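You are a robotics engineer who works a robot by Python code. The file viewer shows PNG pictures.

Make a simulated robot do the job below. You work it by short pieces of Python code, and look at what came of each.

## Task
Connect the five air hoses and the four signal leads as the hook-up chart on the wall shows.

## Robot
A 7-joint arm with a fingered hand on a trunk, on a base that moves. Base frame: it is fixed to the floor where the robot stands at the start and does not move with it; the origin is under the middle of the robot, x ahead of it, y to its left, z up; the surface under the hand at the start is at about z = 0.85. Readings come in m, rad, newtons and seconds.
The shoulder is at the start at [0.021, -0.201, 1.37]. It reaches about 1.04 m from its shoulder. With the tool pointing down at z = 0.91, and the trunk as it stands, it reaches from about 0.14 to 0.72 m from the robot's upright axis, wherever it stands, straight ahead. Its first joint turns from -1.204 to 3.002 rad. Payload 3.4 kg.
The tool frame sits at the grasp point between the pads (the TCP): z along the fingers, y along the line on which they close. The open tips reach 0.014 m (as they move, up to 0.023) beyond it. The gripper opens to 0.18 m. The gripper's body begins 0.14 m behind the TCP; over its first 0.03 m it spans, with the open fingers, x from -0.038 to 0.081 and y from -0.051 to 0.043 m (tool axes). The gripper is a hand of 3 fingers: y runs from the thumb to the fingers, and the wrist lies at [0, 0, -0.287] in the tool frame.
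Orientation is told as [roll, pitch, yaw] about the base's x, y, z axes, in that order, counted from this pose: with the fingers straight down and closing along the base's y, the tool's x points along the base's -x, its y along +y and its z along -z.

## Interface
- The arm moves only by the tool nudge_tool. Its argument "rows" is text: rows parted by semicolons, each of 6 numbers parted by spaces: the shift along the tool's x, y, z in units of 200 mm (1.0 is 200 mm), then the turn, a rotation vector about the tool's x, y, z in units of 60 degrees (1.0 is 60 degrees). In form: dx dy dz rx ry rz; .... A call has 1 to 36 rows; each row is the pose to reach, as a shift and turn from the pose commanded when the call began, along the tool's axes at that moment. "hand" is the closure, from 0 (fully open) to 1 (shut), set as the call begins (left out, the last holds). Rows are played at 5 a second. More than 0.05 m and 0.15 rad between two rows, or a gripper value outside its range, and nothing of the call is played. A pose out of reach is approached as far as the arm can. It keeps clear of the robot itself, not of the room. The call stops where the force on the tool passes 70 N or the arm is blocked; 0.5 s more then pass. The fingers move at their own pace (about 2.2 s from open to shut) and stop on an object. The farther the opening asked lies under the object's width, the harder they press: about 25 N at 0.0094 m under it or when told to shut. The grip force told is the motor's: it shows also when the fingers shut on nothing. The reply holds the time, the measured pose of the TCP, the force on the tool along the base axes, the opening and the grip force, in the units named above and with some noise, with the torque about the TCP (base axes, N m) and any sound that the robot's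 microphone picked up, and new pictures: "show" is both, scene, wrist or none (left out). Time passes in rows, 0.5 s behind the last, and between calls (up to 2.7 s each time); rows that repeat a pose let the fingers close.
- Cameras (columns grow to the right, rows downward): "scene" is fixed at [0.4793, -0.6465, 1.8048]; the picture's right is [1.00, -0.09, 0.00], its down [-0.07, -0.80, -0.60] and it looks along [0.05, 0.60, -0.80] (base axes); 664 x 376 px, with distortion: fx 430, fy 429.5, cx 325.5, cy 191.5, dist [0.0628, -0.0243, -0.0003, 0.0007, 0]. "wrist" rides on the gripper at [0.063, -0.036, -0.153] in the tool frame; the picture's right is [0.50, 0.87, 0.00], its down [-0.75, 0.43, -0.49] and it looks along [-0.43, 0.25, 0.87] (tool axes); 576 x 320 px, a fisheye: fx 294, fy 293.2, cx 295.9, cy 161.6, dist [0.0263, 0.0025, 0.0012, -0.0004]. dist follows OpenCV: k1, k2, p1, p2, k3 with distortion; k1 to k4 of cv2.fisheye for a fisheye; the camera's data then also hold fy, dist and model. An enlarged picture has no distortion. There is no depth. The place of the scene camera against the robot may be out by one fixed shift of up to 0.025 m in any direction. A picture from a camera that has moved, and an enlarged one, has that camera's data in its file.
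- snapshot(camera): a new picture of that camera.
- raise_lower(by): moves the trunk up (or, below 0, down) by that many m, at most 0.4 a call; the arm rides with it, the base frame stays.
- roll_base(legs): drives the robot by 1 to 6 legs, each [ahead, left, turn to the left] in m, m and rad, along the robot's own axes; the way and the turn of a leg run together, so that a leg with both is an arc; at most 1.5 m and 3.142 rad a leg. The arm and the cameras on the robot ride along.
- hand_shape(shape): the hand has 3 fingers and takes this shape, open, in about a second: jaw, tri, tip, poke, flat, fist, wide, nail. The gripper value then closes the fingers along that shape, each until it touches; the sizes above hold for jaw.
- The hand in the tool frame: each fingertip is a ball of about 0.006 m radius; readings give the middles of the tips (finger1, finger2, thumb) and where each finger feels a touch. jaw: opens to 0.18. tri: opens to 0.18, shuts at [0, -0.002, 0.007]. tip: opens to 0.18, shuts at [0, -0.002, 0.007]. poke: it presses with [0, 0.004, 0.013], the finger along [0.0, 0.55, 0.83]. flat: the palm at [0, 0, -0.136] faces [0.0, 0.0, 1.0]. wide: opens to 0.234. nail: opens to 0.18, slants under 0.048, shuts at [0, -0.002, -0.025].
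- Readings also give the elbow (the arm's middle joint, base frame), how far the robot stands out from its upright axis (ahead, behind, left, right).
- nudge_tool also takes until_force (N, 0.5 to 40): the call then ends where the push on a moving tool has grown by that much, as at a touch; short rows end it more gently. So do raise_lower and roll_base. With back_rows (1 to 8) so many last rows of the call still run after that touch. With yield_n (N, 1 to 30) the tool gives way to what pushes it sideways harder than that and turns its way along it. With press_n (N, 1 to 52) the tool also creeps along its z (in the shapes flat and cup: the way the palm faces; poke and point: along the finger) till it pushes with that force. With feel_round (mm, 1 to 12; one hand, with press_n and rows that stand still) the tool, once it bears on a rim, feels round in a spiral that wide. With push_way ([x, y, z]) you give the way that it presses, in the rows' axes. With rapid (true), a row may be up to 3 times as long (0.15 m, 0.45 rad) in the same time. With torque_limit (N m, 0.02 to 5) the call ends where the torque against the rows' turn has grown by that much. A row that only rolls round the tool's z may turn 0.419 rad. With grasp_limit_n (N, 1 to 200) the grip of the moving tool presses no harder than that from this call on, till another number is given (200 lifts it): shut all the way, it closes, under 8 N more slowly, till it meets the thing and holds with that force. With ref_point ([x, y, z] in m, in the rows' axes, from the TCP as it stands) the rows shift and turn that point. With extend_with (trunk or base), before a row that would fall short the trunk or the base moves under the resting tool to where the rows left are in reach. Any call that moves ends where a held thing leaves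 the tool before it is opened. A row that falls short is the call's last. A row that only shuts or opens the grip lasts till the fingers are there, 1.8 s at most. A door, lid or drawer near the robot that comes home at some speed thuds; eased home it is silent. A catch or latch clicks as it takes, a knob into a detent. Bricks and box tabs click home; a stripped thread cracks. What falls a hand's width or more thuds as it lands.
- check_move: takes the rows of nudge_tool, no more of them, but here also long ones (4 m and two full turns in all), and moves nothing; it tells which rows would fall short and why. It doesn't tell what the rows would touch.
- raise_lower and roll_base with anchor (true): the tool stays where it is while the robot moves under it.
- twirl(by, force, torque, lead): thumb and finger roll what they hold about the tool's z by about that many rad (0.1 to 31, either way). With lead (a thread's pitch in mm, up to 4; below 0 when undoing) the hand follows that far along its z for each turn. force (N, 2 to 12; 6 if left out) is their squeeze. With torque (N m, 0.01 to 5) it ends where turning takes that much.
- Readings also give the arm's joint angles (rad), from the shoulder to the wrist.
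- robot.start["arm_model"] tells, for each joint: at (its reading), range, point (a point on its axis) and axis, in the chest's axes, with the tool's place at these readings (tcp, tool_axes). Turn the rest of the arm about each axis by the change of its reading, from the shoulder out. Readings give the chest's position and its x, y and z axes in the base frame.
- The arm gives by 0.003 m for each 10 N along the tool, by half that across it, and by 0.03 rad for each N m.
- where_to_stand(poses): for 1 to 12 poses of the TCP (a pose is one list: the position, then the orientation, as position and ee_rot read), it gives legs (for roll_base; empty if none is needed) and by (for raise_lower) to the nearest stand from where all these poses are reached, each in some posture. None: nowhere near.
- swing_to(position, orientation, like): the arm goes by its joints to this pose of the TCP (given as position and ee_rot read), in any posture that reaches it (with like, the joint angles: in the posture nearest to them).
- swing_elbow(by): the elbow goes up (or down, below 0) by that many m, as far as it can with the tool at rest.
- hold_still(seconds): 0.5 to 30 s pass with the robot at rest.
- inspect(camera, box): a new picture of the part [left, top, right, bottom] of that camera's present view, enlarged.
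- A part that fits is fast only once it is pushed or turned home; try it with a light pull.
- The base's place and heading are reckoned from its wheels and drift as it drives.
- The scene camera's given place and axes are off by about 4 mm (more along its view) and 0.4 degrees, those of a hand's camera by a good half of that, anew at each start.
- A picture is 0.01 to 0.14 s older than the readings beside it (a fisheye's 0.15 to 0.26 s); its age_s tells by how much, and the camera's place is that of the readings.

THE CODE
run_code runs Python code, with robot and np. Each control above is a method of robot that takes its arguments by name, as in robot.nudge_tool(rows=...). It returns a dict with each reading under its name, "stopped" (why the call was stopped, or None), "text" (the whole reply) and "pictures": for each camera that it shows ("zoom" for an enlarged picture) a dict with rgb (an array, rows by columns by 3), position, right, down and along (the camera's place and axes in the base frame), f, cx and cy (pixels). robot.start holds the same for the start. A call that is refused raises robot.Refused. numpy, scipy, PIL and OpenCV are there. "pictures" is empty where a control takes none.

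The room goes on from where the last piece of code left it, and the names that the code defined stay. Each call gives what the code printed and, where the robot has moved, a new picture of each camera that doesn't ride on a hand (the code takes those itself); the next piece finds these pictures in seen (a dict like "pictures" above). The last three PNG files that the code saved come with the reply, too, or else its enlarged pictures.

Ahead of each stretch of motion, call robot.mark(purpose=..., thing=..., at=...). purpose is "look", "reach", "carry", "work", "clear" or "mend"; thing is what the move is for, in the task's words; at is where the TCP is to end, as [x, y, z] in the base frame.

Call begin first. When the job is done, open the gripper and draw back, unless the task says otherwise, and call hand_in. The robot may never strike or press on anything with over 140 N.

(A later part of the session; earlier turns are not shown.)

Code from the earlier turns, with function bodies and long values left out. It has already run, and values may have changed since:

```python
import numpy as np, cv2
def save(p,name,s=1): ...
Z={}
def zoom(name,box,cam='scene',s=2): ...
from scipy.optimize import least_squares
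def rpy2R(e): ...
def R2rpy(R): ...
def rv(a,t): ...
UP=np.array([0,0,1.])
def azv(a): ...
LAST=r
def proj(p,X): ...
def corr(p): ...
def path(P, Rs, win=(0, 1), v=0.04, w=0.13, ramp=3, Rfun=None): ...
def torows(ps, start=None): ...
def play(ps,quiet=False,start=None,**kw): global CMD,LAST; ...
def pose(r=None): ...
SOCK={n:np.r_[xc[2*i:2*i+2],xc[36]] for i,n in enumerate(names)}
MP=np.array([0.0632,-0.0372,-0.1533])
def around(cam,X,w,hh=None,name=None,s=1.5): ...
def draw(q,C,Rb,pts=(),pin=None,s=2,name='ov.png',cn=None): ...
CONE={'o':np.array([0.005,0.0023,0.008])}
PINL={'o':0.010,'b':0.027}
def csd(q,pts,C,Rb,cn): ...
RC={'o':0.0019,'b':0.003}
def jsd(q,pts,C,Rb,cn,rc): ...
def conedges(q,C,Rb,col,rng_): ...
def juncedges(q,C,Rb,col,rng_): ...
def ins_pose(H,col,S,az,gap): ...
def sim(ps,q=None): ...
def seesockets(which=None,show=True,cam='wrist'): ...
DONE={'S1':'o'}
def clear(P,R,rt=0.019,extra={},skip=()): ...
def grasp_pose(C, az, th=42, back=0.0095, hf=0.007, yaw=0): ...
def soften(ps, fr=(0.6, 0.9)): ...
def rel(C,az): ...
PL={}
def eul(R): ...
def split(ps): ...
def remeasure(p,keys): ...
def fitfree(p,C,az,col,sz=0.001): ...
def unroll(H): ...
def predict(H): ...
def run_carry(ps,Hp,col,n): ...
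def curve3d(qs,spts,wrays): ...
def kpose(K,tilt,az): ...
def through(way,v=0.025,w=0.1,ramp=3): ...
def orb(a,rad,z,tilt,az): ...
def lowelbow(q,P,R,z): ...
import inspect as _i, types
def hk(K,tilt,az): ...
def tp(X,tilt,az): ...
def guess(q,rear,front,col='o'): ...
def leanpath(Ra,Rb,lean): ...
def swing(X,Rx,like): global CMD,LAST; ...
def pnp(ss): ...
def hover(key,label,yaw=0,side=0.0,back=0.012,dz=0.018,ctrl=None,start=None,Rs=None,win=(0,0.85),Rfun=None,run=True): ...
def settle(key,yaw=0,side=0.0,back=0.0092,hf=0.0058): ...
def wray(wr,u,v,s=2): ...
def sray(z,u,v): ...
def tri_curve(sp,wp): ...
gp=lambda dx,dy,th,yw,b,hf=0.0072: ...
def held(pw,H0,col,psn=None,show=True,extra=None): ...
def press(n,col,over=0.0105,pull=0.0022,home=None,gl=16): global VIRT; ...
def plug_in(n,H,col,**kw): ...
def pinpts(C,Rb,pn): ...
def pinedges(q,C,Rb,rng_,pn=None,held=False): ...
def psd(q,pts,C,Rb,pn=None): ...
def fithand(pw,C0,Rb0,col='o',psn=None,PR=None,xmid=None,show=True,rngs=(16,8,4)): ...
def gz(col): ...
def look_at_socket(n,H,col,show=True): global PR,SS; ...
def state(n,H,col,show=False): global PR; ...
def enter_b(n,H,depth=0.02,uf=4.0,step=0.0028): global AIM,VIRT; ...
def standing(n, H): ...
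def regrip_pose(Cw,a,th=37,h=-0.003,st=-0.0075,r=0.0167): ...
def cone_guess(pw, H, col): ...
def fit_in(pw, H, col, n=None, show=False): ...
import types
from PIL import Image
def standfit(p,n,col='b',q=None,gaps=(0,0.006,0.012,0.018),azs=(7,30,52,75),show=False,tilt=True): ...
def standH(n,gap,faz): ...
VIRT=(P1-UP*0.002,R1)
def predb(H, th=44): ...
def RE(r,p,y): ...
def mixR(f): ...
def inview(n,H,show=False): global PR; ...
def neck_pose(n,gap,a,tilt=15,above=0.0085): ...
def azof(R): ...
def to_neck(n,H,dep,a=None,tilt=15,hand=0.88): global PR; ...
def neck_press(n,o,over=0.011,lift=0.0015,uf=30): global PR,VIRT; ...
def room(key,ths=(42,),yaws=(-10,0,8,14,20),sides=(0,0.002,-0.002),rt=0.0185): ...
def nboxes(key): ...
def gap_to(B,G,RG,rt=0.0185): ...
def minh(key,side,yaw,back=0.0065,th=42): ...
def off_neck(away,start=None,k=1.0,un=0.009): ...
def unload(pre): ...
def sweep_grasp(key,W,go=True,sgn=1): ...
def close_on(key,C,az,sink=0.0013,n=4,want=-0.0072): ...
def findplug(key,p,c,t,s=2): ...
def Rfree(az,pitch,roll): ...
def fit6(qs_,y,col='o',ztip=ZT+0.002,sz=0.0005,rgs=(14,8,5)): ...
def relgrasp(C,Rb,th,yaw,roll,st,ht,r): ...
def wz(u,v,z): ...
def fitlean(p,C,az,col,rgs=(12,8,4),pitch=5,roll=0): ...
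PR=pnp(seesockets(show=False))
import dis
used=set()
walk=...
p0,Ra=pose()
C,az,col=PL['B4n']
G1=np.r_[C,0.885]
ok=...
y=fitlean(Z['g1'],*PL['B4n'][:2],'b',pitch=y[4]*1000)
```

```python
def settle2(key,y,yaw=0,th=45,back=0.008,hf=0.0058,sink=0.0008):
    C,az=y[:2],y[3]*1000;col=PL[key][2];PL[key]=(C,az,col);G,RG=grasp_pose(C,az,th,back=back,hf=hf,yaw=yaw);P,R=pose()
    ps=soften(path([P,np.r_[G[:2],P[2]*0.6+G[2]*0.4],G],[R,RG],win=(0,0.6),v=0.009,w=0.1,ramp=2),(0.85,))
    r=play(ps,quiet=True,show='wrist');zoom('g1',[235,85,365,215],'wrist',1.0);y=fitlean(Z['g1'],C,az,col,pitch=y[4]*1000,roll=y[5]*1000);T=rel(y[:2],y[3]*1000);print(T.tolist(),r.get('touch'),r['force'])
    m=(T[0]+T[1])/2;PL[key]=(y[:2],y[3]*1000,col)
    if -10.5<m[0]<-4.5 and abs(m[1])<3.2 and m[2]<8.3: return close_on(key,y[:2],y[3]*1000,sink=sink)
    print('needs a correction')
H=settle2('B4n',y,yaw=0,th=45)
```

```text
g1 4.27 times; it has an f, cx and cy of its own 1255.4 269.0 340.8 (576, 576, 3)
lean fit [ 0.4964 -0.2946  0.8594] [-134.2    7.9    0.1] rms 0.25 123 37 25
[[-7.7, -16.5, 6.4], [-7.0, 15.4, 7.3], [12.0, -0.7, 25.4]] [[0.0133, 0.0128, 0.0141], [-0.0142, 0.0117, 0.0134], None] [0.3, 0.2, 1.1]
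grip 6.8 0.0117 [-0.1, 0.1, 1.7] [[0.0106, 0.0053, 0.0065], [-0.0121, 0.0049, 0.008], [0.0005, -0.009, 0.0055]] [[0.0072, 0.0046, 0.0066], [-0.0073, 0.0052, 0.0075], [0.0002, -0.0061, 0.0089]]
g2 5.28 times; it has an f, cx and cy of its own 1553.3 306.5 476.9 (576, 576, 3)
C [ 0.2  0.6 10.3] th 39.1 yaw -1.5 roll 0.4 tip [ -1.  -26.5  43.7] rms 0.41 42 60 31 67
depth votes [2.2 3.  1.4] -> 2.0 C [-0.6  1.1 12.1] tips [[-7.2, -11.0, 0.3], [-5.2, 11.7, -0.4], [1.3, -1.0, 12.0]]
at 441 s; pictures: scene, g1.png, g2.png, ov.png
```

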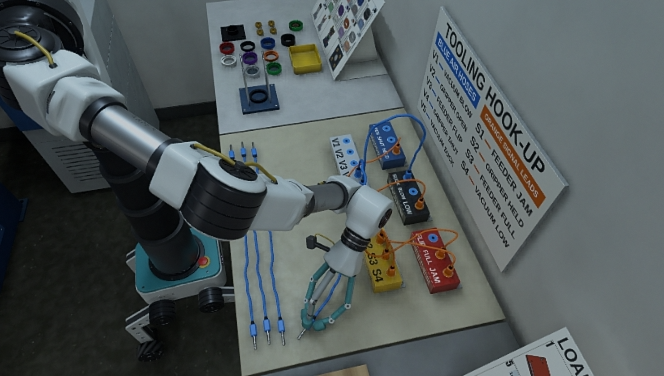

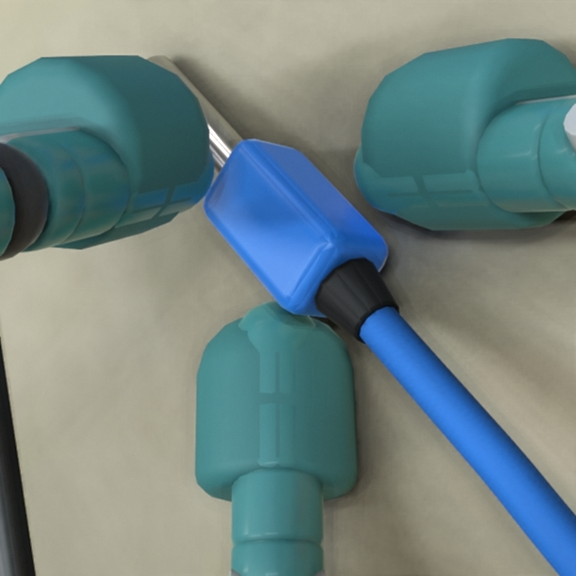

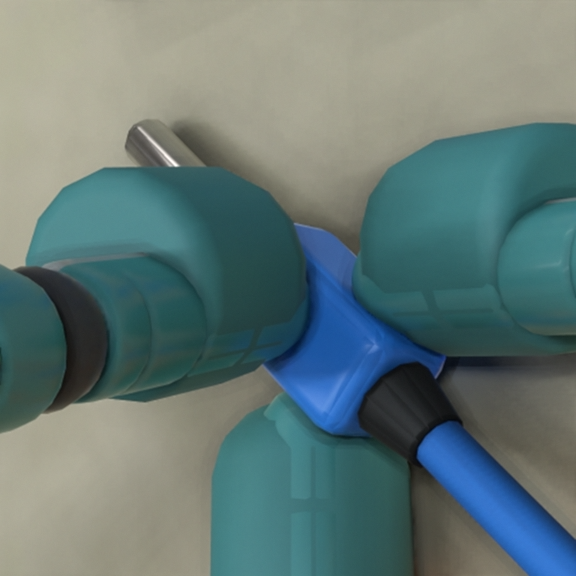

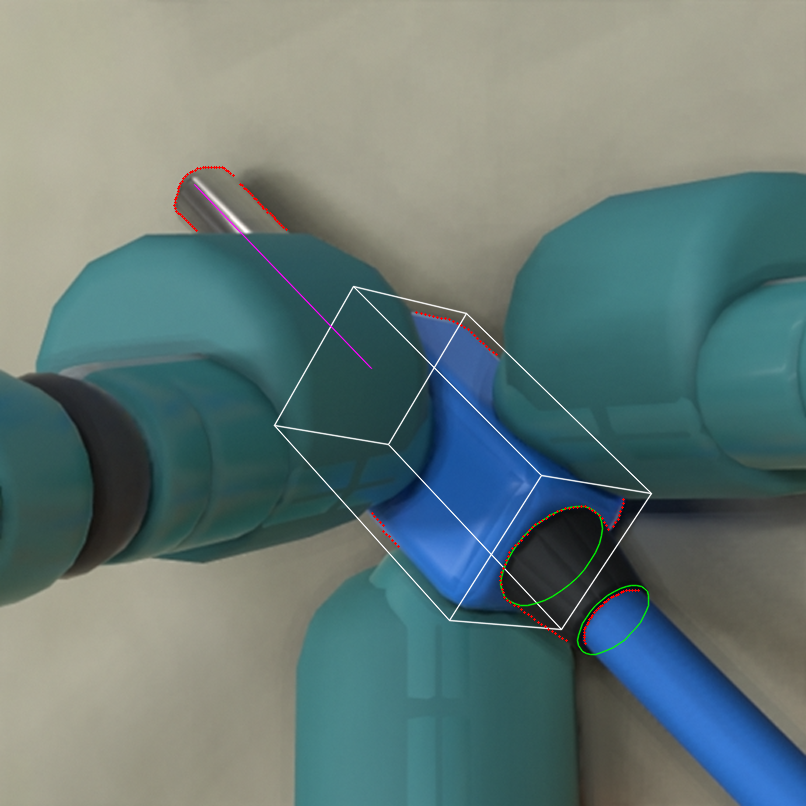

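```python
Hp=predb(H,35);Pi,Ri=ins_pose(Hp,'b',SOCK['SHUT'],-48,0.016);p0,Ra=pose();e0=np.degrees(eul(Ra));e1=np.degrees(eul(Ri));print(e0,e1,Pi)
def mix2(f,g): return RE(e0[0]+(e1[0]-e0[0])*f,e0[1]+(e1[1]-e0[1])*f,e0[2]+(e1[2]-e0[2])*g)
way=[(p0,Ra),(p0+np.array([-0.004,0.014,0.035]),mix2(0.02,0.01)),(np.array([0.475,-0.195,0.975]),mix2(0.12,0.08)),(np.array([0.46,-0.03,1.05]),mix2(0.3,0.35)),(np.array([0.49,0.14,1.07]),mix2(0.5,0.72)),(np.array([0.58,0.255,1.07]),mix2(0.72,1.05))]
ps=through(way,v=0.038,w=0.13);t=robot.check_move(rows=torows(ps)[0])['text'];s_=sim(ps);print(len(ps),t[:22],s_[-1].round(2),s_[:,5].max(),s_[:,6].max(),min(clear(*x,0.011) for x in ps))
print(sim([(Pi,Ri)],s_[-1,:7]).round(2))
if 'every row' in t and s_[:,5].max()<-0.25:
    robot.mark(purpose='carry',thing='air hose plug to SHUT',at=(Pi-UP*0.046).round(4).tolist())
    r=play(ps,show='wrist');save(r['pictures']['wrist'],'w.png',1.5);zoom('z1',[280,50,460,230],'scene',2);gz('b');H=held(Z['g2'],H,'b',show=True)
```

```text
[-44.7904   0.0519 -44.4496] [  35.        1.5389 -138.    ] [0.7689 0.2241 0.9604]
21 every row is in reach
 [ 1.8   0.32 -1.91  1.85  1.57 -1.44  2.59  0.    0.46 -0.05  1.45] -1.3226397306607898 2.5945995205494055 (np.float64(65.0), 'S')
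[[ 1.57  0.01 -2.2   1.14  1.3  -1.34  2.3   0.    0.46  0.07  1.35]]
time: 446.3 | position: [0.5773, 0.2559, 1.0706] | ee_rot: [0.217, 0.03, -2.487] | force: [0.1, 0.5, -0.8] | torque: [0.02, 0.03, -0.03] | width: 0.0102 | gripper_force: 6.8 | fingertips: [[0.01, 0.0055, 0.0068], [-0.011, 0.0065, 0.0078], [-0.0003, -0.0076, 0.0061]] | touch: [[0.0073, 0.0056, 0.0073], [-0.0063, 0.0054, 0.0068], [-0.0005, -0.0041, 0.0088]] | joint angles: [1.805, 0.318, -1.906, 1.868, 1.567, -1.433, 2.616] | joints allow a turn about the tool's z of: [0.349, -5.585]
  n 21 err [-1.8471  1.3162  0.9152] [ 0.5769 -0.3467  0.1618] stopped None
z1 2.10 times; it has an f, cx and cy of its own 904.2 239.3 295.6 (377, 664, 3)
g2 5.28 times; it has an f, cx and cy of its own 1553.3 306.5 476.9 (576, 576, 3)
C [-0.2  2.6 11.9] th 32.9 yaw -0.6 roll 1.0 tip [ -0.7 -20.7  48. ] rms 0.48 45 79 8 64
depth votes [ 2.2  1.1 -0.2] -> 0.7 C [-0.4  2.8 12.6] tips [[-6.4, -10.3, 1.0], [-5.9, 10.6, -0.7], [0.2, 0.1, 12.2]]
at 446 s; pictures: scene, z1.png, g2.png, ov.png
```

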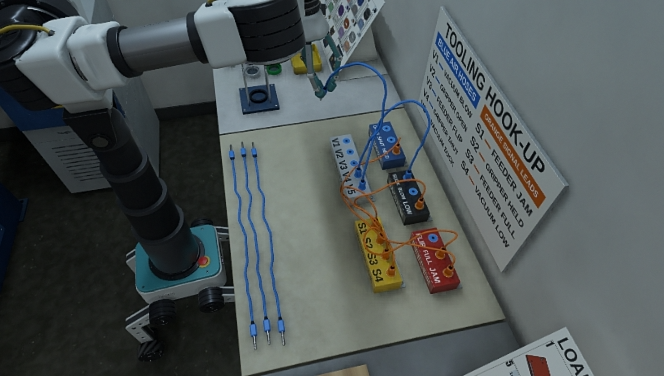

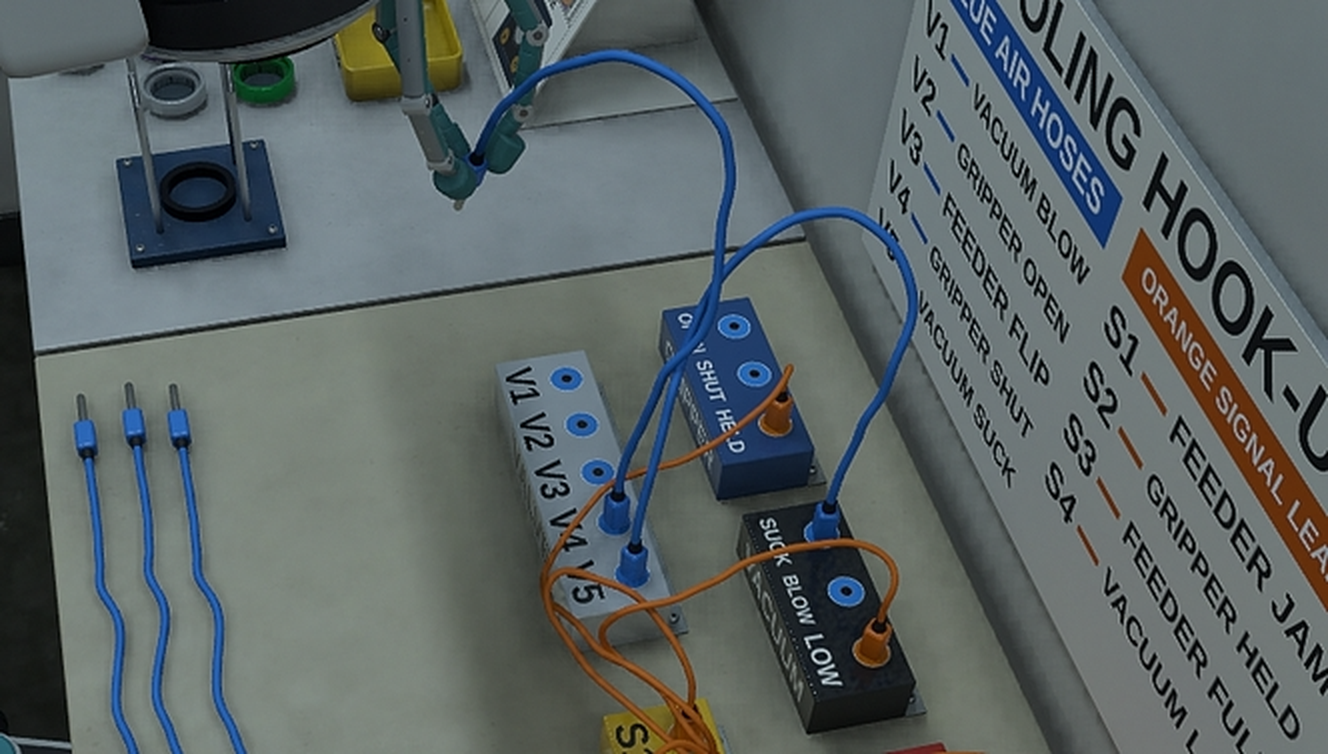

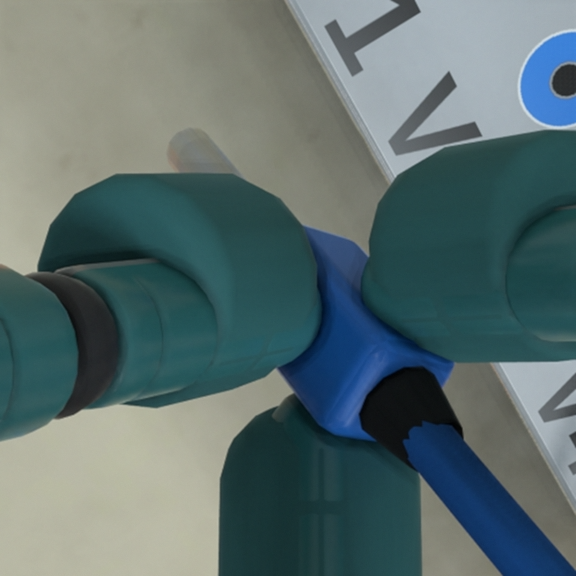

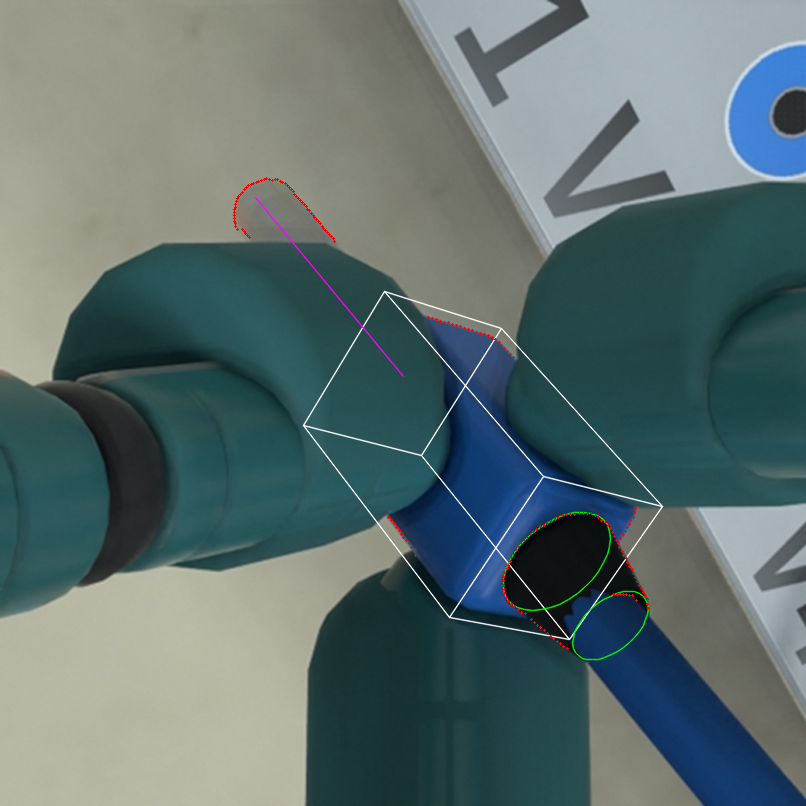

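```python
Hp=unroll(H);Pi,Ri=ins_pose(Hp,'b',SOCK['SHUT'],-50,0.016);p0,Ra=pose();e0=np.degrees(eul(Ra));e1=np.degrees(eul(Ri));print(e0,e1,Pi)
way=[(p0,Ra),(np.array([0.68,0.265,1.045]),mixR(0.5)),(Pi+np.array([-0.014,0.012,0.05]),mixR(0.97)),(Pi,Ri)]
ps=soften(through(way,v=0.03,w=0.13),(0.85,));t=robot.check_move(rows=torows(ps)[0])['text'];s_=sim(ps);print(len(ps),t[:22],s_[-1].round(2),min(clear(*x,0.011) for x in ps))
if 'every row' in t and s_[:,5].max()<-0.25:
    H=run_carry(ps,Hp,'b','SHUT');zoom('z1',[320,70,470,220],'scene',2)
```

```text
[  12.4109    1.7484 -142.5219] [  32.8721    0.6488 -140.    ] [0.7693 0.2242 0.9599]
12 every row is in reach
 [ 1.55  0.01 -2.17  1.1   1.33 -1.35  2.26  0.    0.46  0.07  1.35] (np.float64(37.7), 'plug HELD')
time: 449.0 | position: [0.7687, 0.2238, 0.9615] | ee_rot: [0.572, 0.01, -2.446] | force: [-0.1, 0.4, -0.5] | torque: [0.01, -0.05, -0.02] | width: 0.0102 | gripper_force: 6.8 | fingertips: [[0.01, 0.0055, 0.0068], [-0.011, 0.0065, 0.0078], [-0.0003, -0.0076, 0.0061]] | touch: [[0.0057, 0.0058, 0.0074], [-0.0084, 0.0054, 0.0063], [-0.0003, -0.003, 0.0091]] | joint angles: [1.546, 0.0, -2.161, 1.087, 1.328, -1.361, 2.265] | joints allow a turn about the tool's z of: [0.698, -5.236]
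  n 12 err [-0.2109  0.2384  1.8796] [ 0.0076  0.0106 -0.0878] stopped None
g2 5.28 times; it has an f, cx and cy of its own 1553.3 306.5 476.9 (576, 576, 3)
pnp [-1.3  2.6  2.  -0.6  1.2  0.5] rms 0.60 ['V1', 'V3', 'V4', 'OPEN', 'SHUT', 'V5', 'LOW'] dP [-2.1 -2.9 -0. ]
C [ 0.1  2.6 11.3] th 27.8 yaw 0.1 roll -1.0 tip [  0.1 -17.5  49.4] rms 0.59 22 65 9 34
depth votes [2.2 1.6 0.2] -> 1.2 C [-0.3  2.9 12.4] tips [[-6.1, -10.3, 0.1], [-5.7, 10.7, -0.9], [-0.7, -0.2, 12.2]]
tip-SHUT [ 0.8 -5.2 18.1] dir [ 0.067 -0.06  -0.996]
z1 2.52 times; it has an f, cx and cy of its own 1083.4 158.2 304.8 (377, 664, 3)
at 449 s; pictures: scene, ov.png, h2.png, z1.png
```

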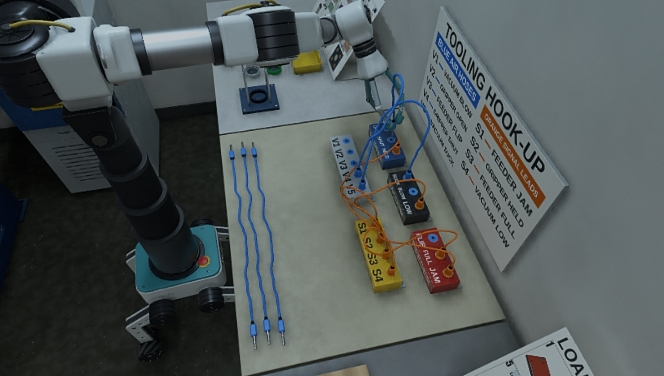

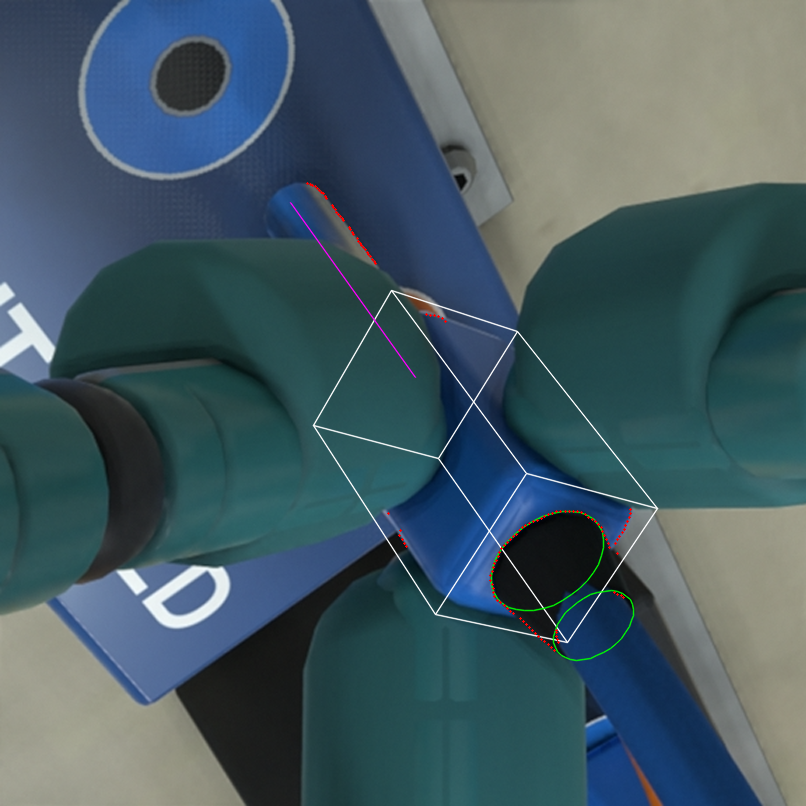

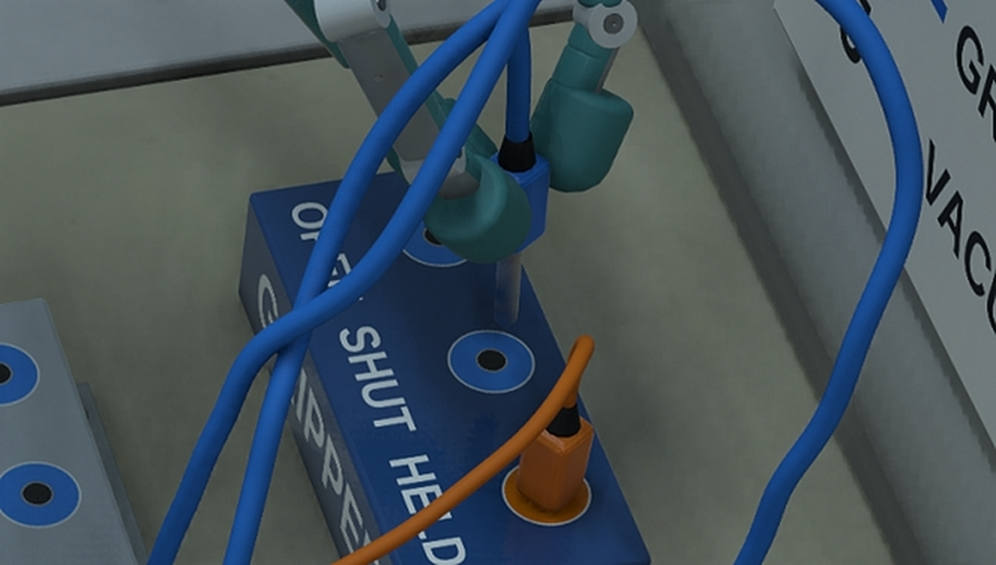

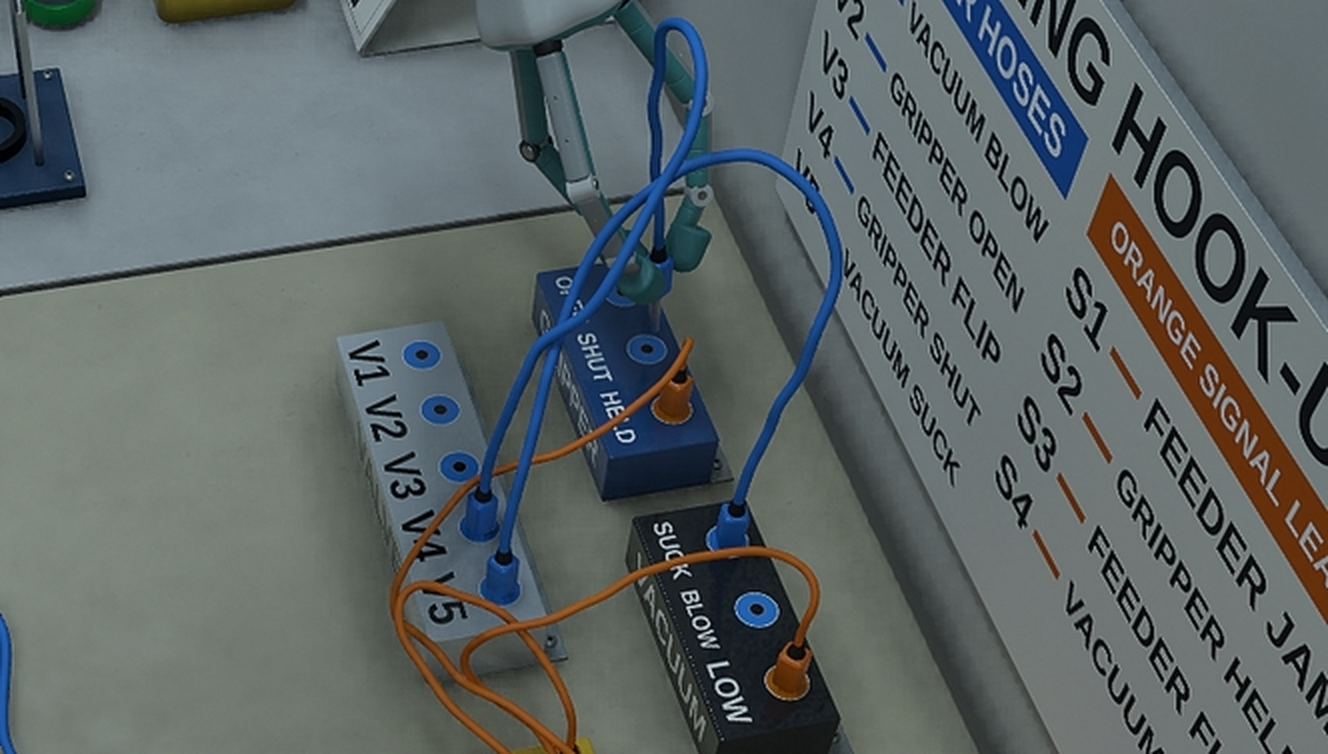

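```python
def xcheck(H,col,n,p=None):
    p=p or around('scene',SOCK[n]+UP*0.03,60,name='h2',s=1.5);q=corr(p);Cw,Rw=standing(n,H);im=draw(q,Cw,Rw,(),PINL[col],1.5,'ov2.png',CONE[col])
    cv2.circle(im,tuple(np.round((proj(q,SOCK[n])[0]+.5)*1.5-.5).astype(int)),2,(255,255,0),-1);Image.fromarray(im).save('ov2.png')
xcheck(H,'b','SHUT')
```

```text
at 449 s; pictures: h2.png, ov2.png
```

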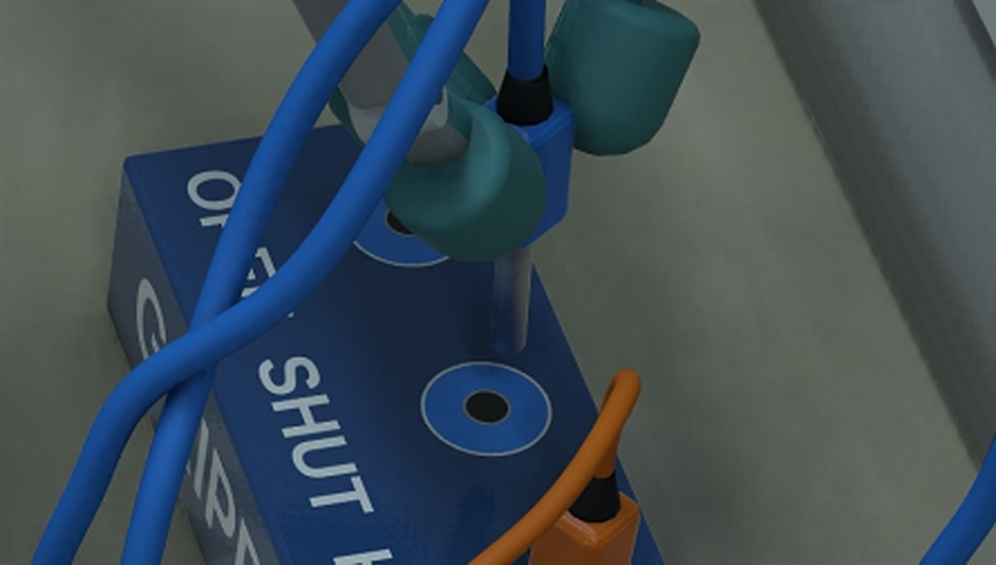

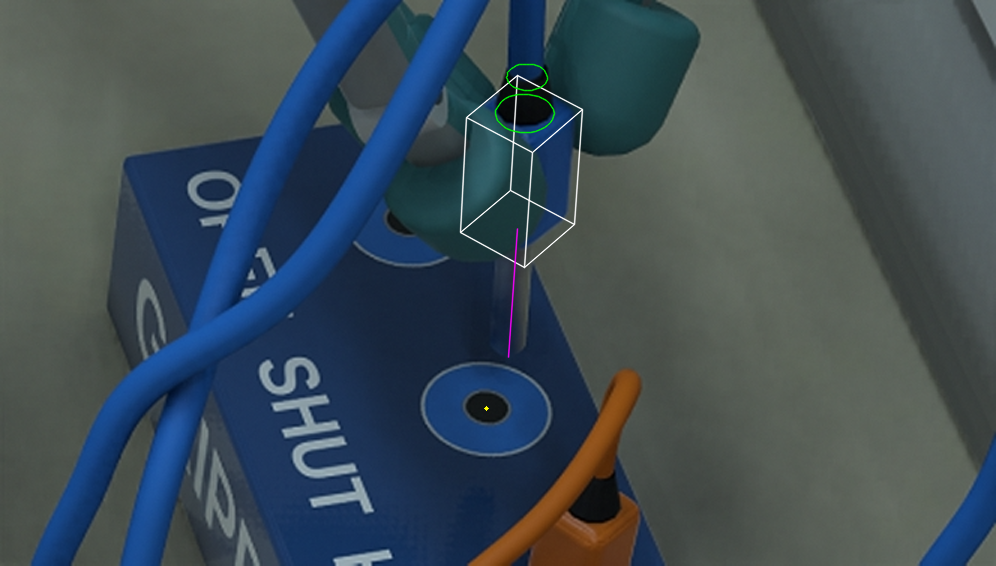

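```python
def sdepth(H,col,p):
    q=corr(p);Cw,Rw=standing(None,H);d=Cw-(PR[0]+PR[1]@MP);d/=np.linalg.norm(d);dl=0
    for rg in (8,4):
        C=Cw+dl*d;cp=conedges(q,C,Rw,col,rg);jp=juncedges(q,C,Rw,col,rg)
        if len(cp)+len(jp)<20: print('scene: too few edges');return H
        s=least_squares(lambda x:np.r_[csd(q,cp,Cw+x[0]*d+x[1]*q['right'],Rw,CONE[col]),jsd(q,jp,Cw+x[0]*d+x[1]*q['right'],Rw,CONE[col],RC[col]),x[1]/0.0001],[dl,0],x_scale=0.001,loss='soft_l1');dl=s.x[0]
    print('scene depth fix',(s.x*1000).round(1),'rms %.2f'%np.std(s.fun),len(cp),len(jp));return H[0]+PR[1].T@d*np.clip(dl,-0.003,0.003)*0.75,H[1]
H=sdepth(H,'b',Z['h2'])
r=enter_b('SHUT',H,depth=0.018,uf=4.5)
H,dep=inview('SHUT',H,True);around('scene',SOCK['SHUT']+UP*0.03,80,name='h2',s=1.5)
```

```text
scene depth fix [-1.2  0.2] rms 0.57 32 13
enter: force [-0.3, 0.7, -3.2] heard None stopped stopped in row 10: the force on the tool changed by as much as was asked; the commanded pose now lies on the row's line, as far along as the tool got [[0.01, 0.0055, 0.0068], [-0.011, 0.0065, 0.0078], [-0.0003, -0.0076, 0.0061]]
drop V1 18.5
pnp [-2.7  2.9  1.   1.8  2.5 -0.3] rms 0.85 ['V3', 'V4', 'OPEN', 'SHUT', 'V5', 'SUCK', 'LOW'] dP [-5.  -1.1  0.7]
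g2 5.07 times; it has an f, cx and cy of its own 1490.5 266.1 403.0 (576, 576, 3)
depth 14.8 body off [-1.1  0.4] dir [ 0.019 -0.026 -0.999] tips [[-6.8, -10.2, -0.4], [-6.3, 10.8, -1.3], [-1.6, -0.2, 11.8]] rms 0.49 15 73 8
at 452 s; pictures: scene, g2.png, ov.png, h2.png
```

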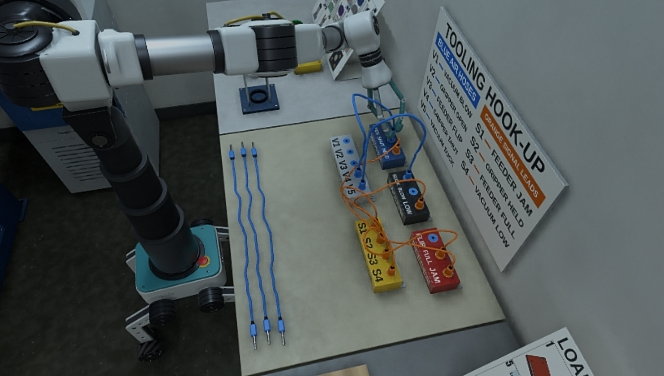

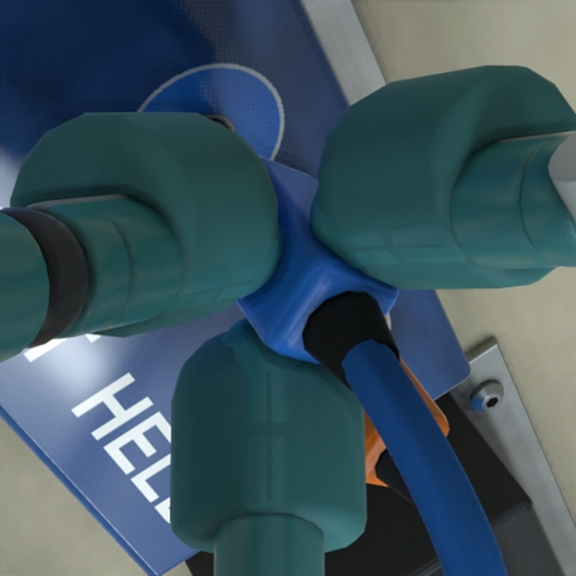

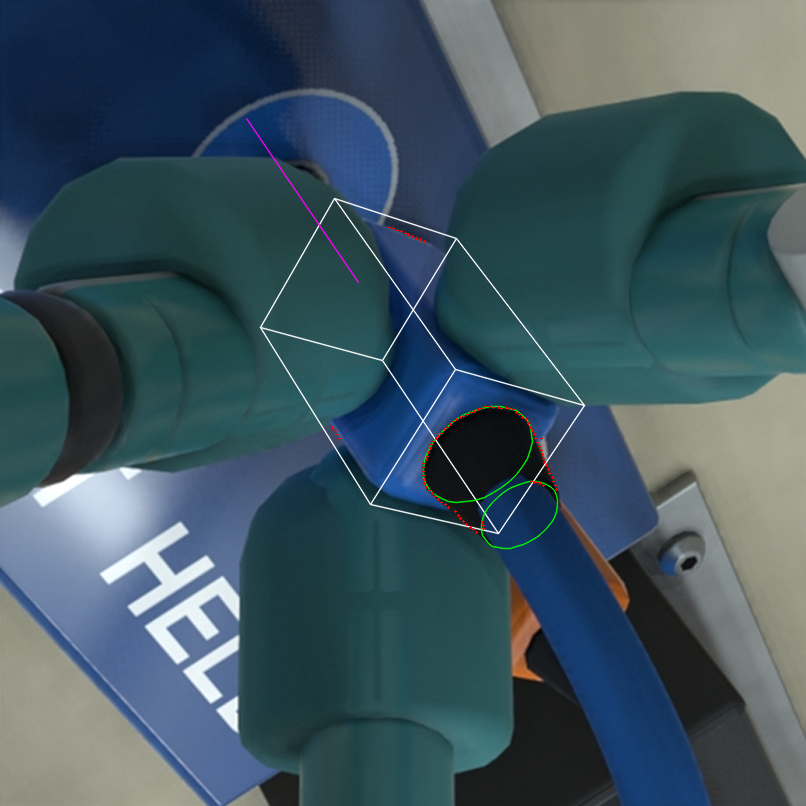

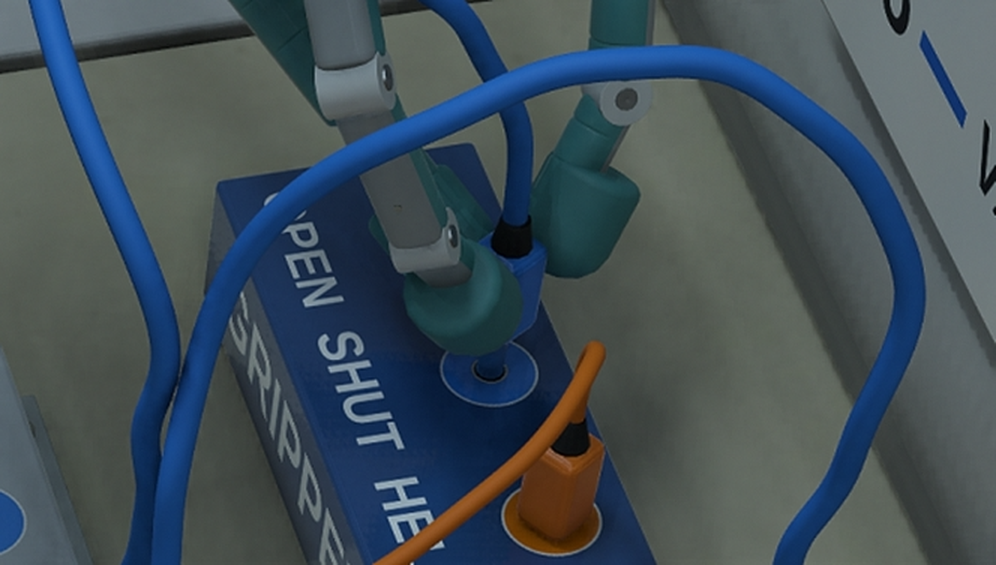

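```python
o=to_neck('SHUT',H,dep,tilt=15);zoom('z1',[330,70,440,190],'scene',2)
```

```text
6 every row is in reach
 [ 1.51  0.11 -1.99  0.99  1.5  -1.27  1.98  0.    0.47  0.04  1.34] (np.float64(17.0), 'G')
[-0.5, 0.1, 0.8] 0.023 None None
pnp [-2.7  2.3  0.8  0.6  5.3  2.6] rms 1.09 ['V2', 'V3', 'V4', 'OPEN', 'SHUT', 'HELD', 'V5', 'SUCK', 'BLOW', 'LOW'] dP [-2.5 -1.5  0.3]
g2 4.64 times; it has an f, cx and cy of its own 1362.8 267.7 369.1 (576, 576, 3)
depth 16.5 body off [-0.7 -0.2] dir [ 0.023  0.007 -1.   ] tips [[-26.0, -17.5, -9.8], [-27.1, 11.8, -11.0], [-19.3, -0.8, 13.5]] rms 0.39 35 59 19
still to go [-2.1  0.3 -2.5]
z1 3.15 times; it has an f, cx and cy of its own 1354.8 145.5 381.1 (377, 664, 3)
at 454 s; pictures: scene, g2.png, ov.png, z1.png
```

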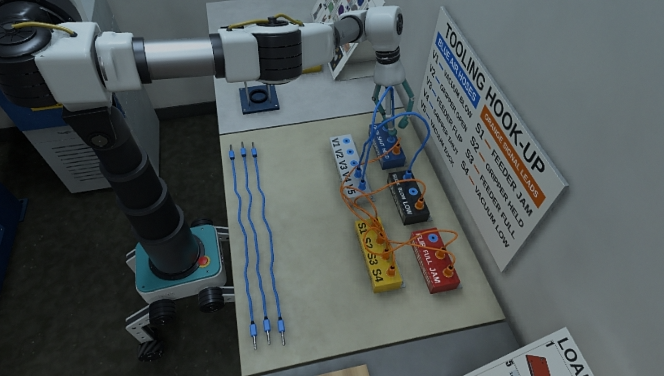

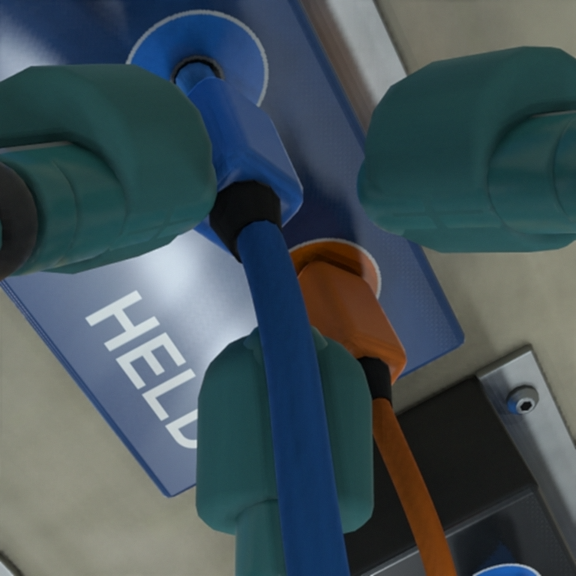

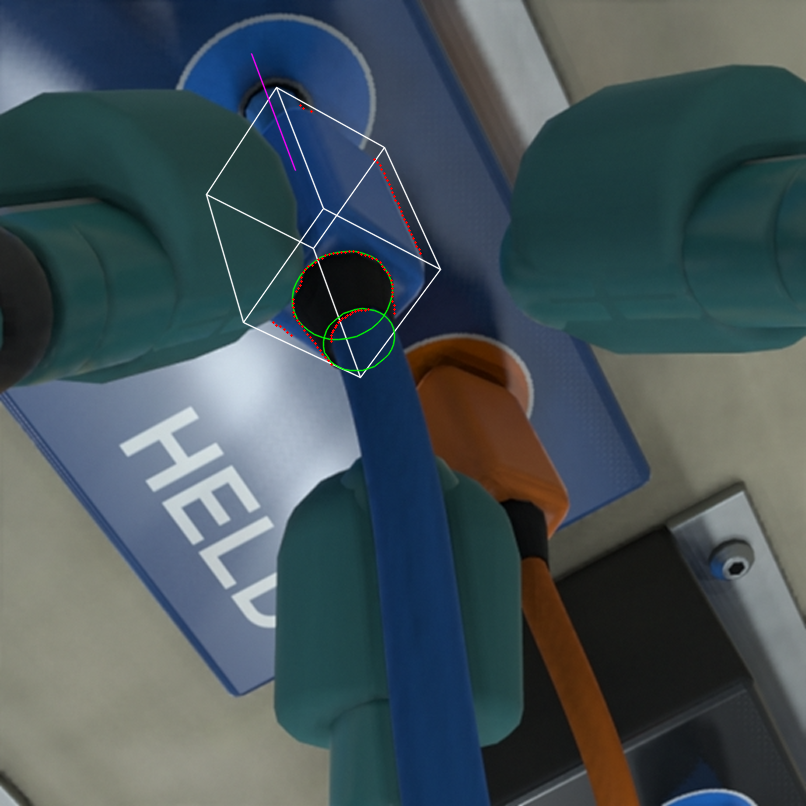

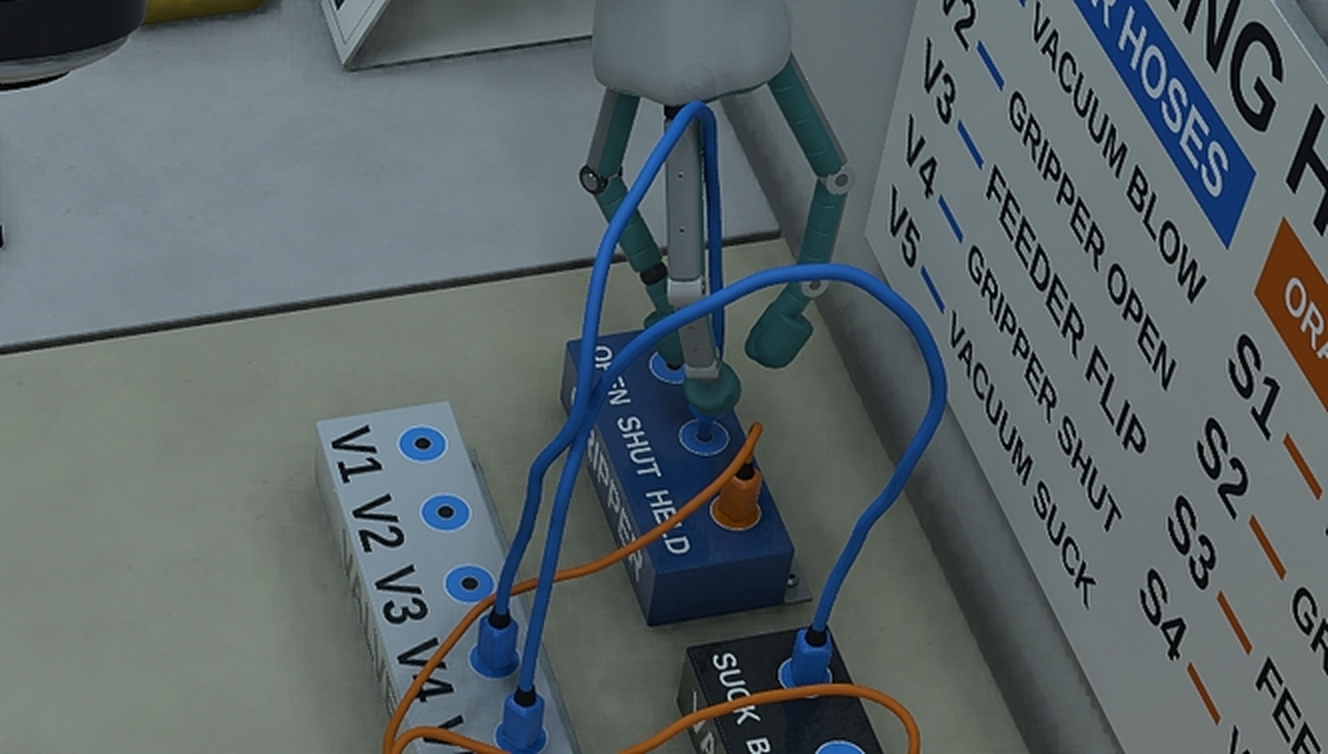

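```python
r=neck_press('SHUT',o,lift=0.002,over=0.012)
```

```text
force [-0.7, 2.0, 16.7] heard snap stopped None grip 14.8 [[0.0049, 0.0025, 0.0066], [-0.009, 0.0045, 0.0069], [-0.0004, -0.0066, 0.0047]]
drop OPEN 3.4
pnp [-1.1  2.3  0.8 -0.2  2.8 -0.3] rms 0.98 ['V1', 'V3', 'V4', 'SHUT', 'HELD', 'V5', 'SUCK', 'BLOW', 'LOW'] dP [-1.6 -1.9  0.6]
tips over the block, mm 32.5
g2 5.61 times; it has an f, cx and cy of its own 1650.8 263.9 384.8 (576, 576, 3)
at 458 s; pictures: scene, g2.png, h2.png
```

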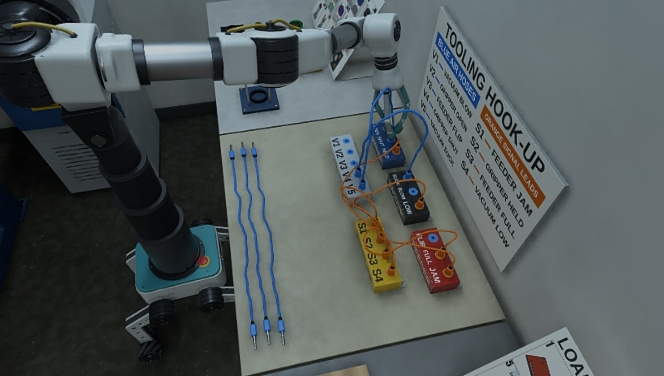

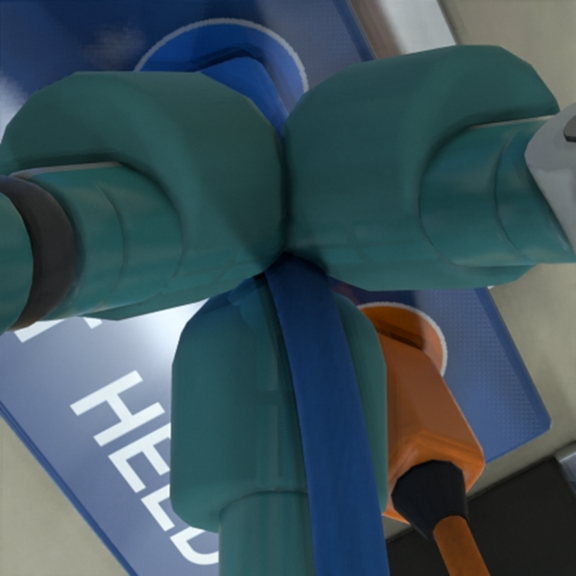

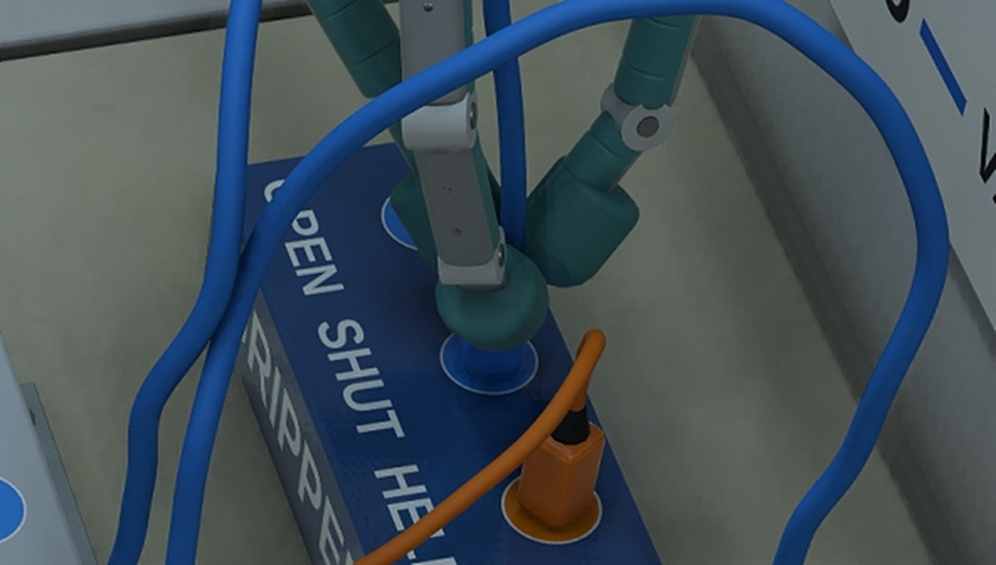

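```python
DONE['SHUT']='b'
def back_off(n,away,dist=0.085,rise=0.05,hand=0.865,tiltby=10):
    global PR
    P,R=PR;w=azv(away);R2=rv(np.cross(UP,w),np.radians(tiltby))@R
    ps=[(VIRT[0]*0.35+P*0.65,R),(P+UP*0.004,R)]+path([P+UP*0.004,P+UP*0.022+w*0.008,P+UP*rise*0.8+w*dist*0.55,P+UP*rise+w*dist],[R,R2],v=0.022,w=0.1,ramp=2)
    robot.mark(purpose='clear',thing='air hose plug in '+n,at=ps[-1][0].round(4).tolist())
    r=play(ps,start=VIRT,hand=hand,show='wrist',quiet=True);print(len(ps),r['force'],r['width'],r.get('touch'),r.get('heard'),r['stopped']);save(r['pictures']['wrist'],'w.png',1.5);PR=pnp(seesockets(show=False));return r
r=back_off('SHUT',128);zoom('z1',[320,60,470,210],'scene',2)
standfit(around('scene',SOCK['SHUT']+UP*0.018,70),'SHUT',gaps=(0,0.004));print()
```

```text
8 [0.3, 0.5, -0.4] 0.024 None None None
pnp [-1.1  1.9  1.3 -0.2  2.4 -0.2] rms 0.83 ['V1', 'V2', 'V3', 'V4', 'OPEN', 'SUCK'] dP [-1.4 -1.9  0.1]
z1 2.52 times; it has an f, cx and cy of its own 1084.6 157.9 330.0 (377, 664, 3)
SHUT gap under plug mm -0.0 xy [-0.1  0. ] face az 47.4 edge pts 39
at 460 s; pictures: scene, w.png, z1.png
```

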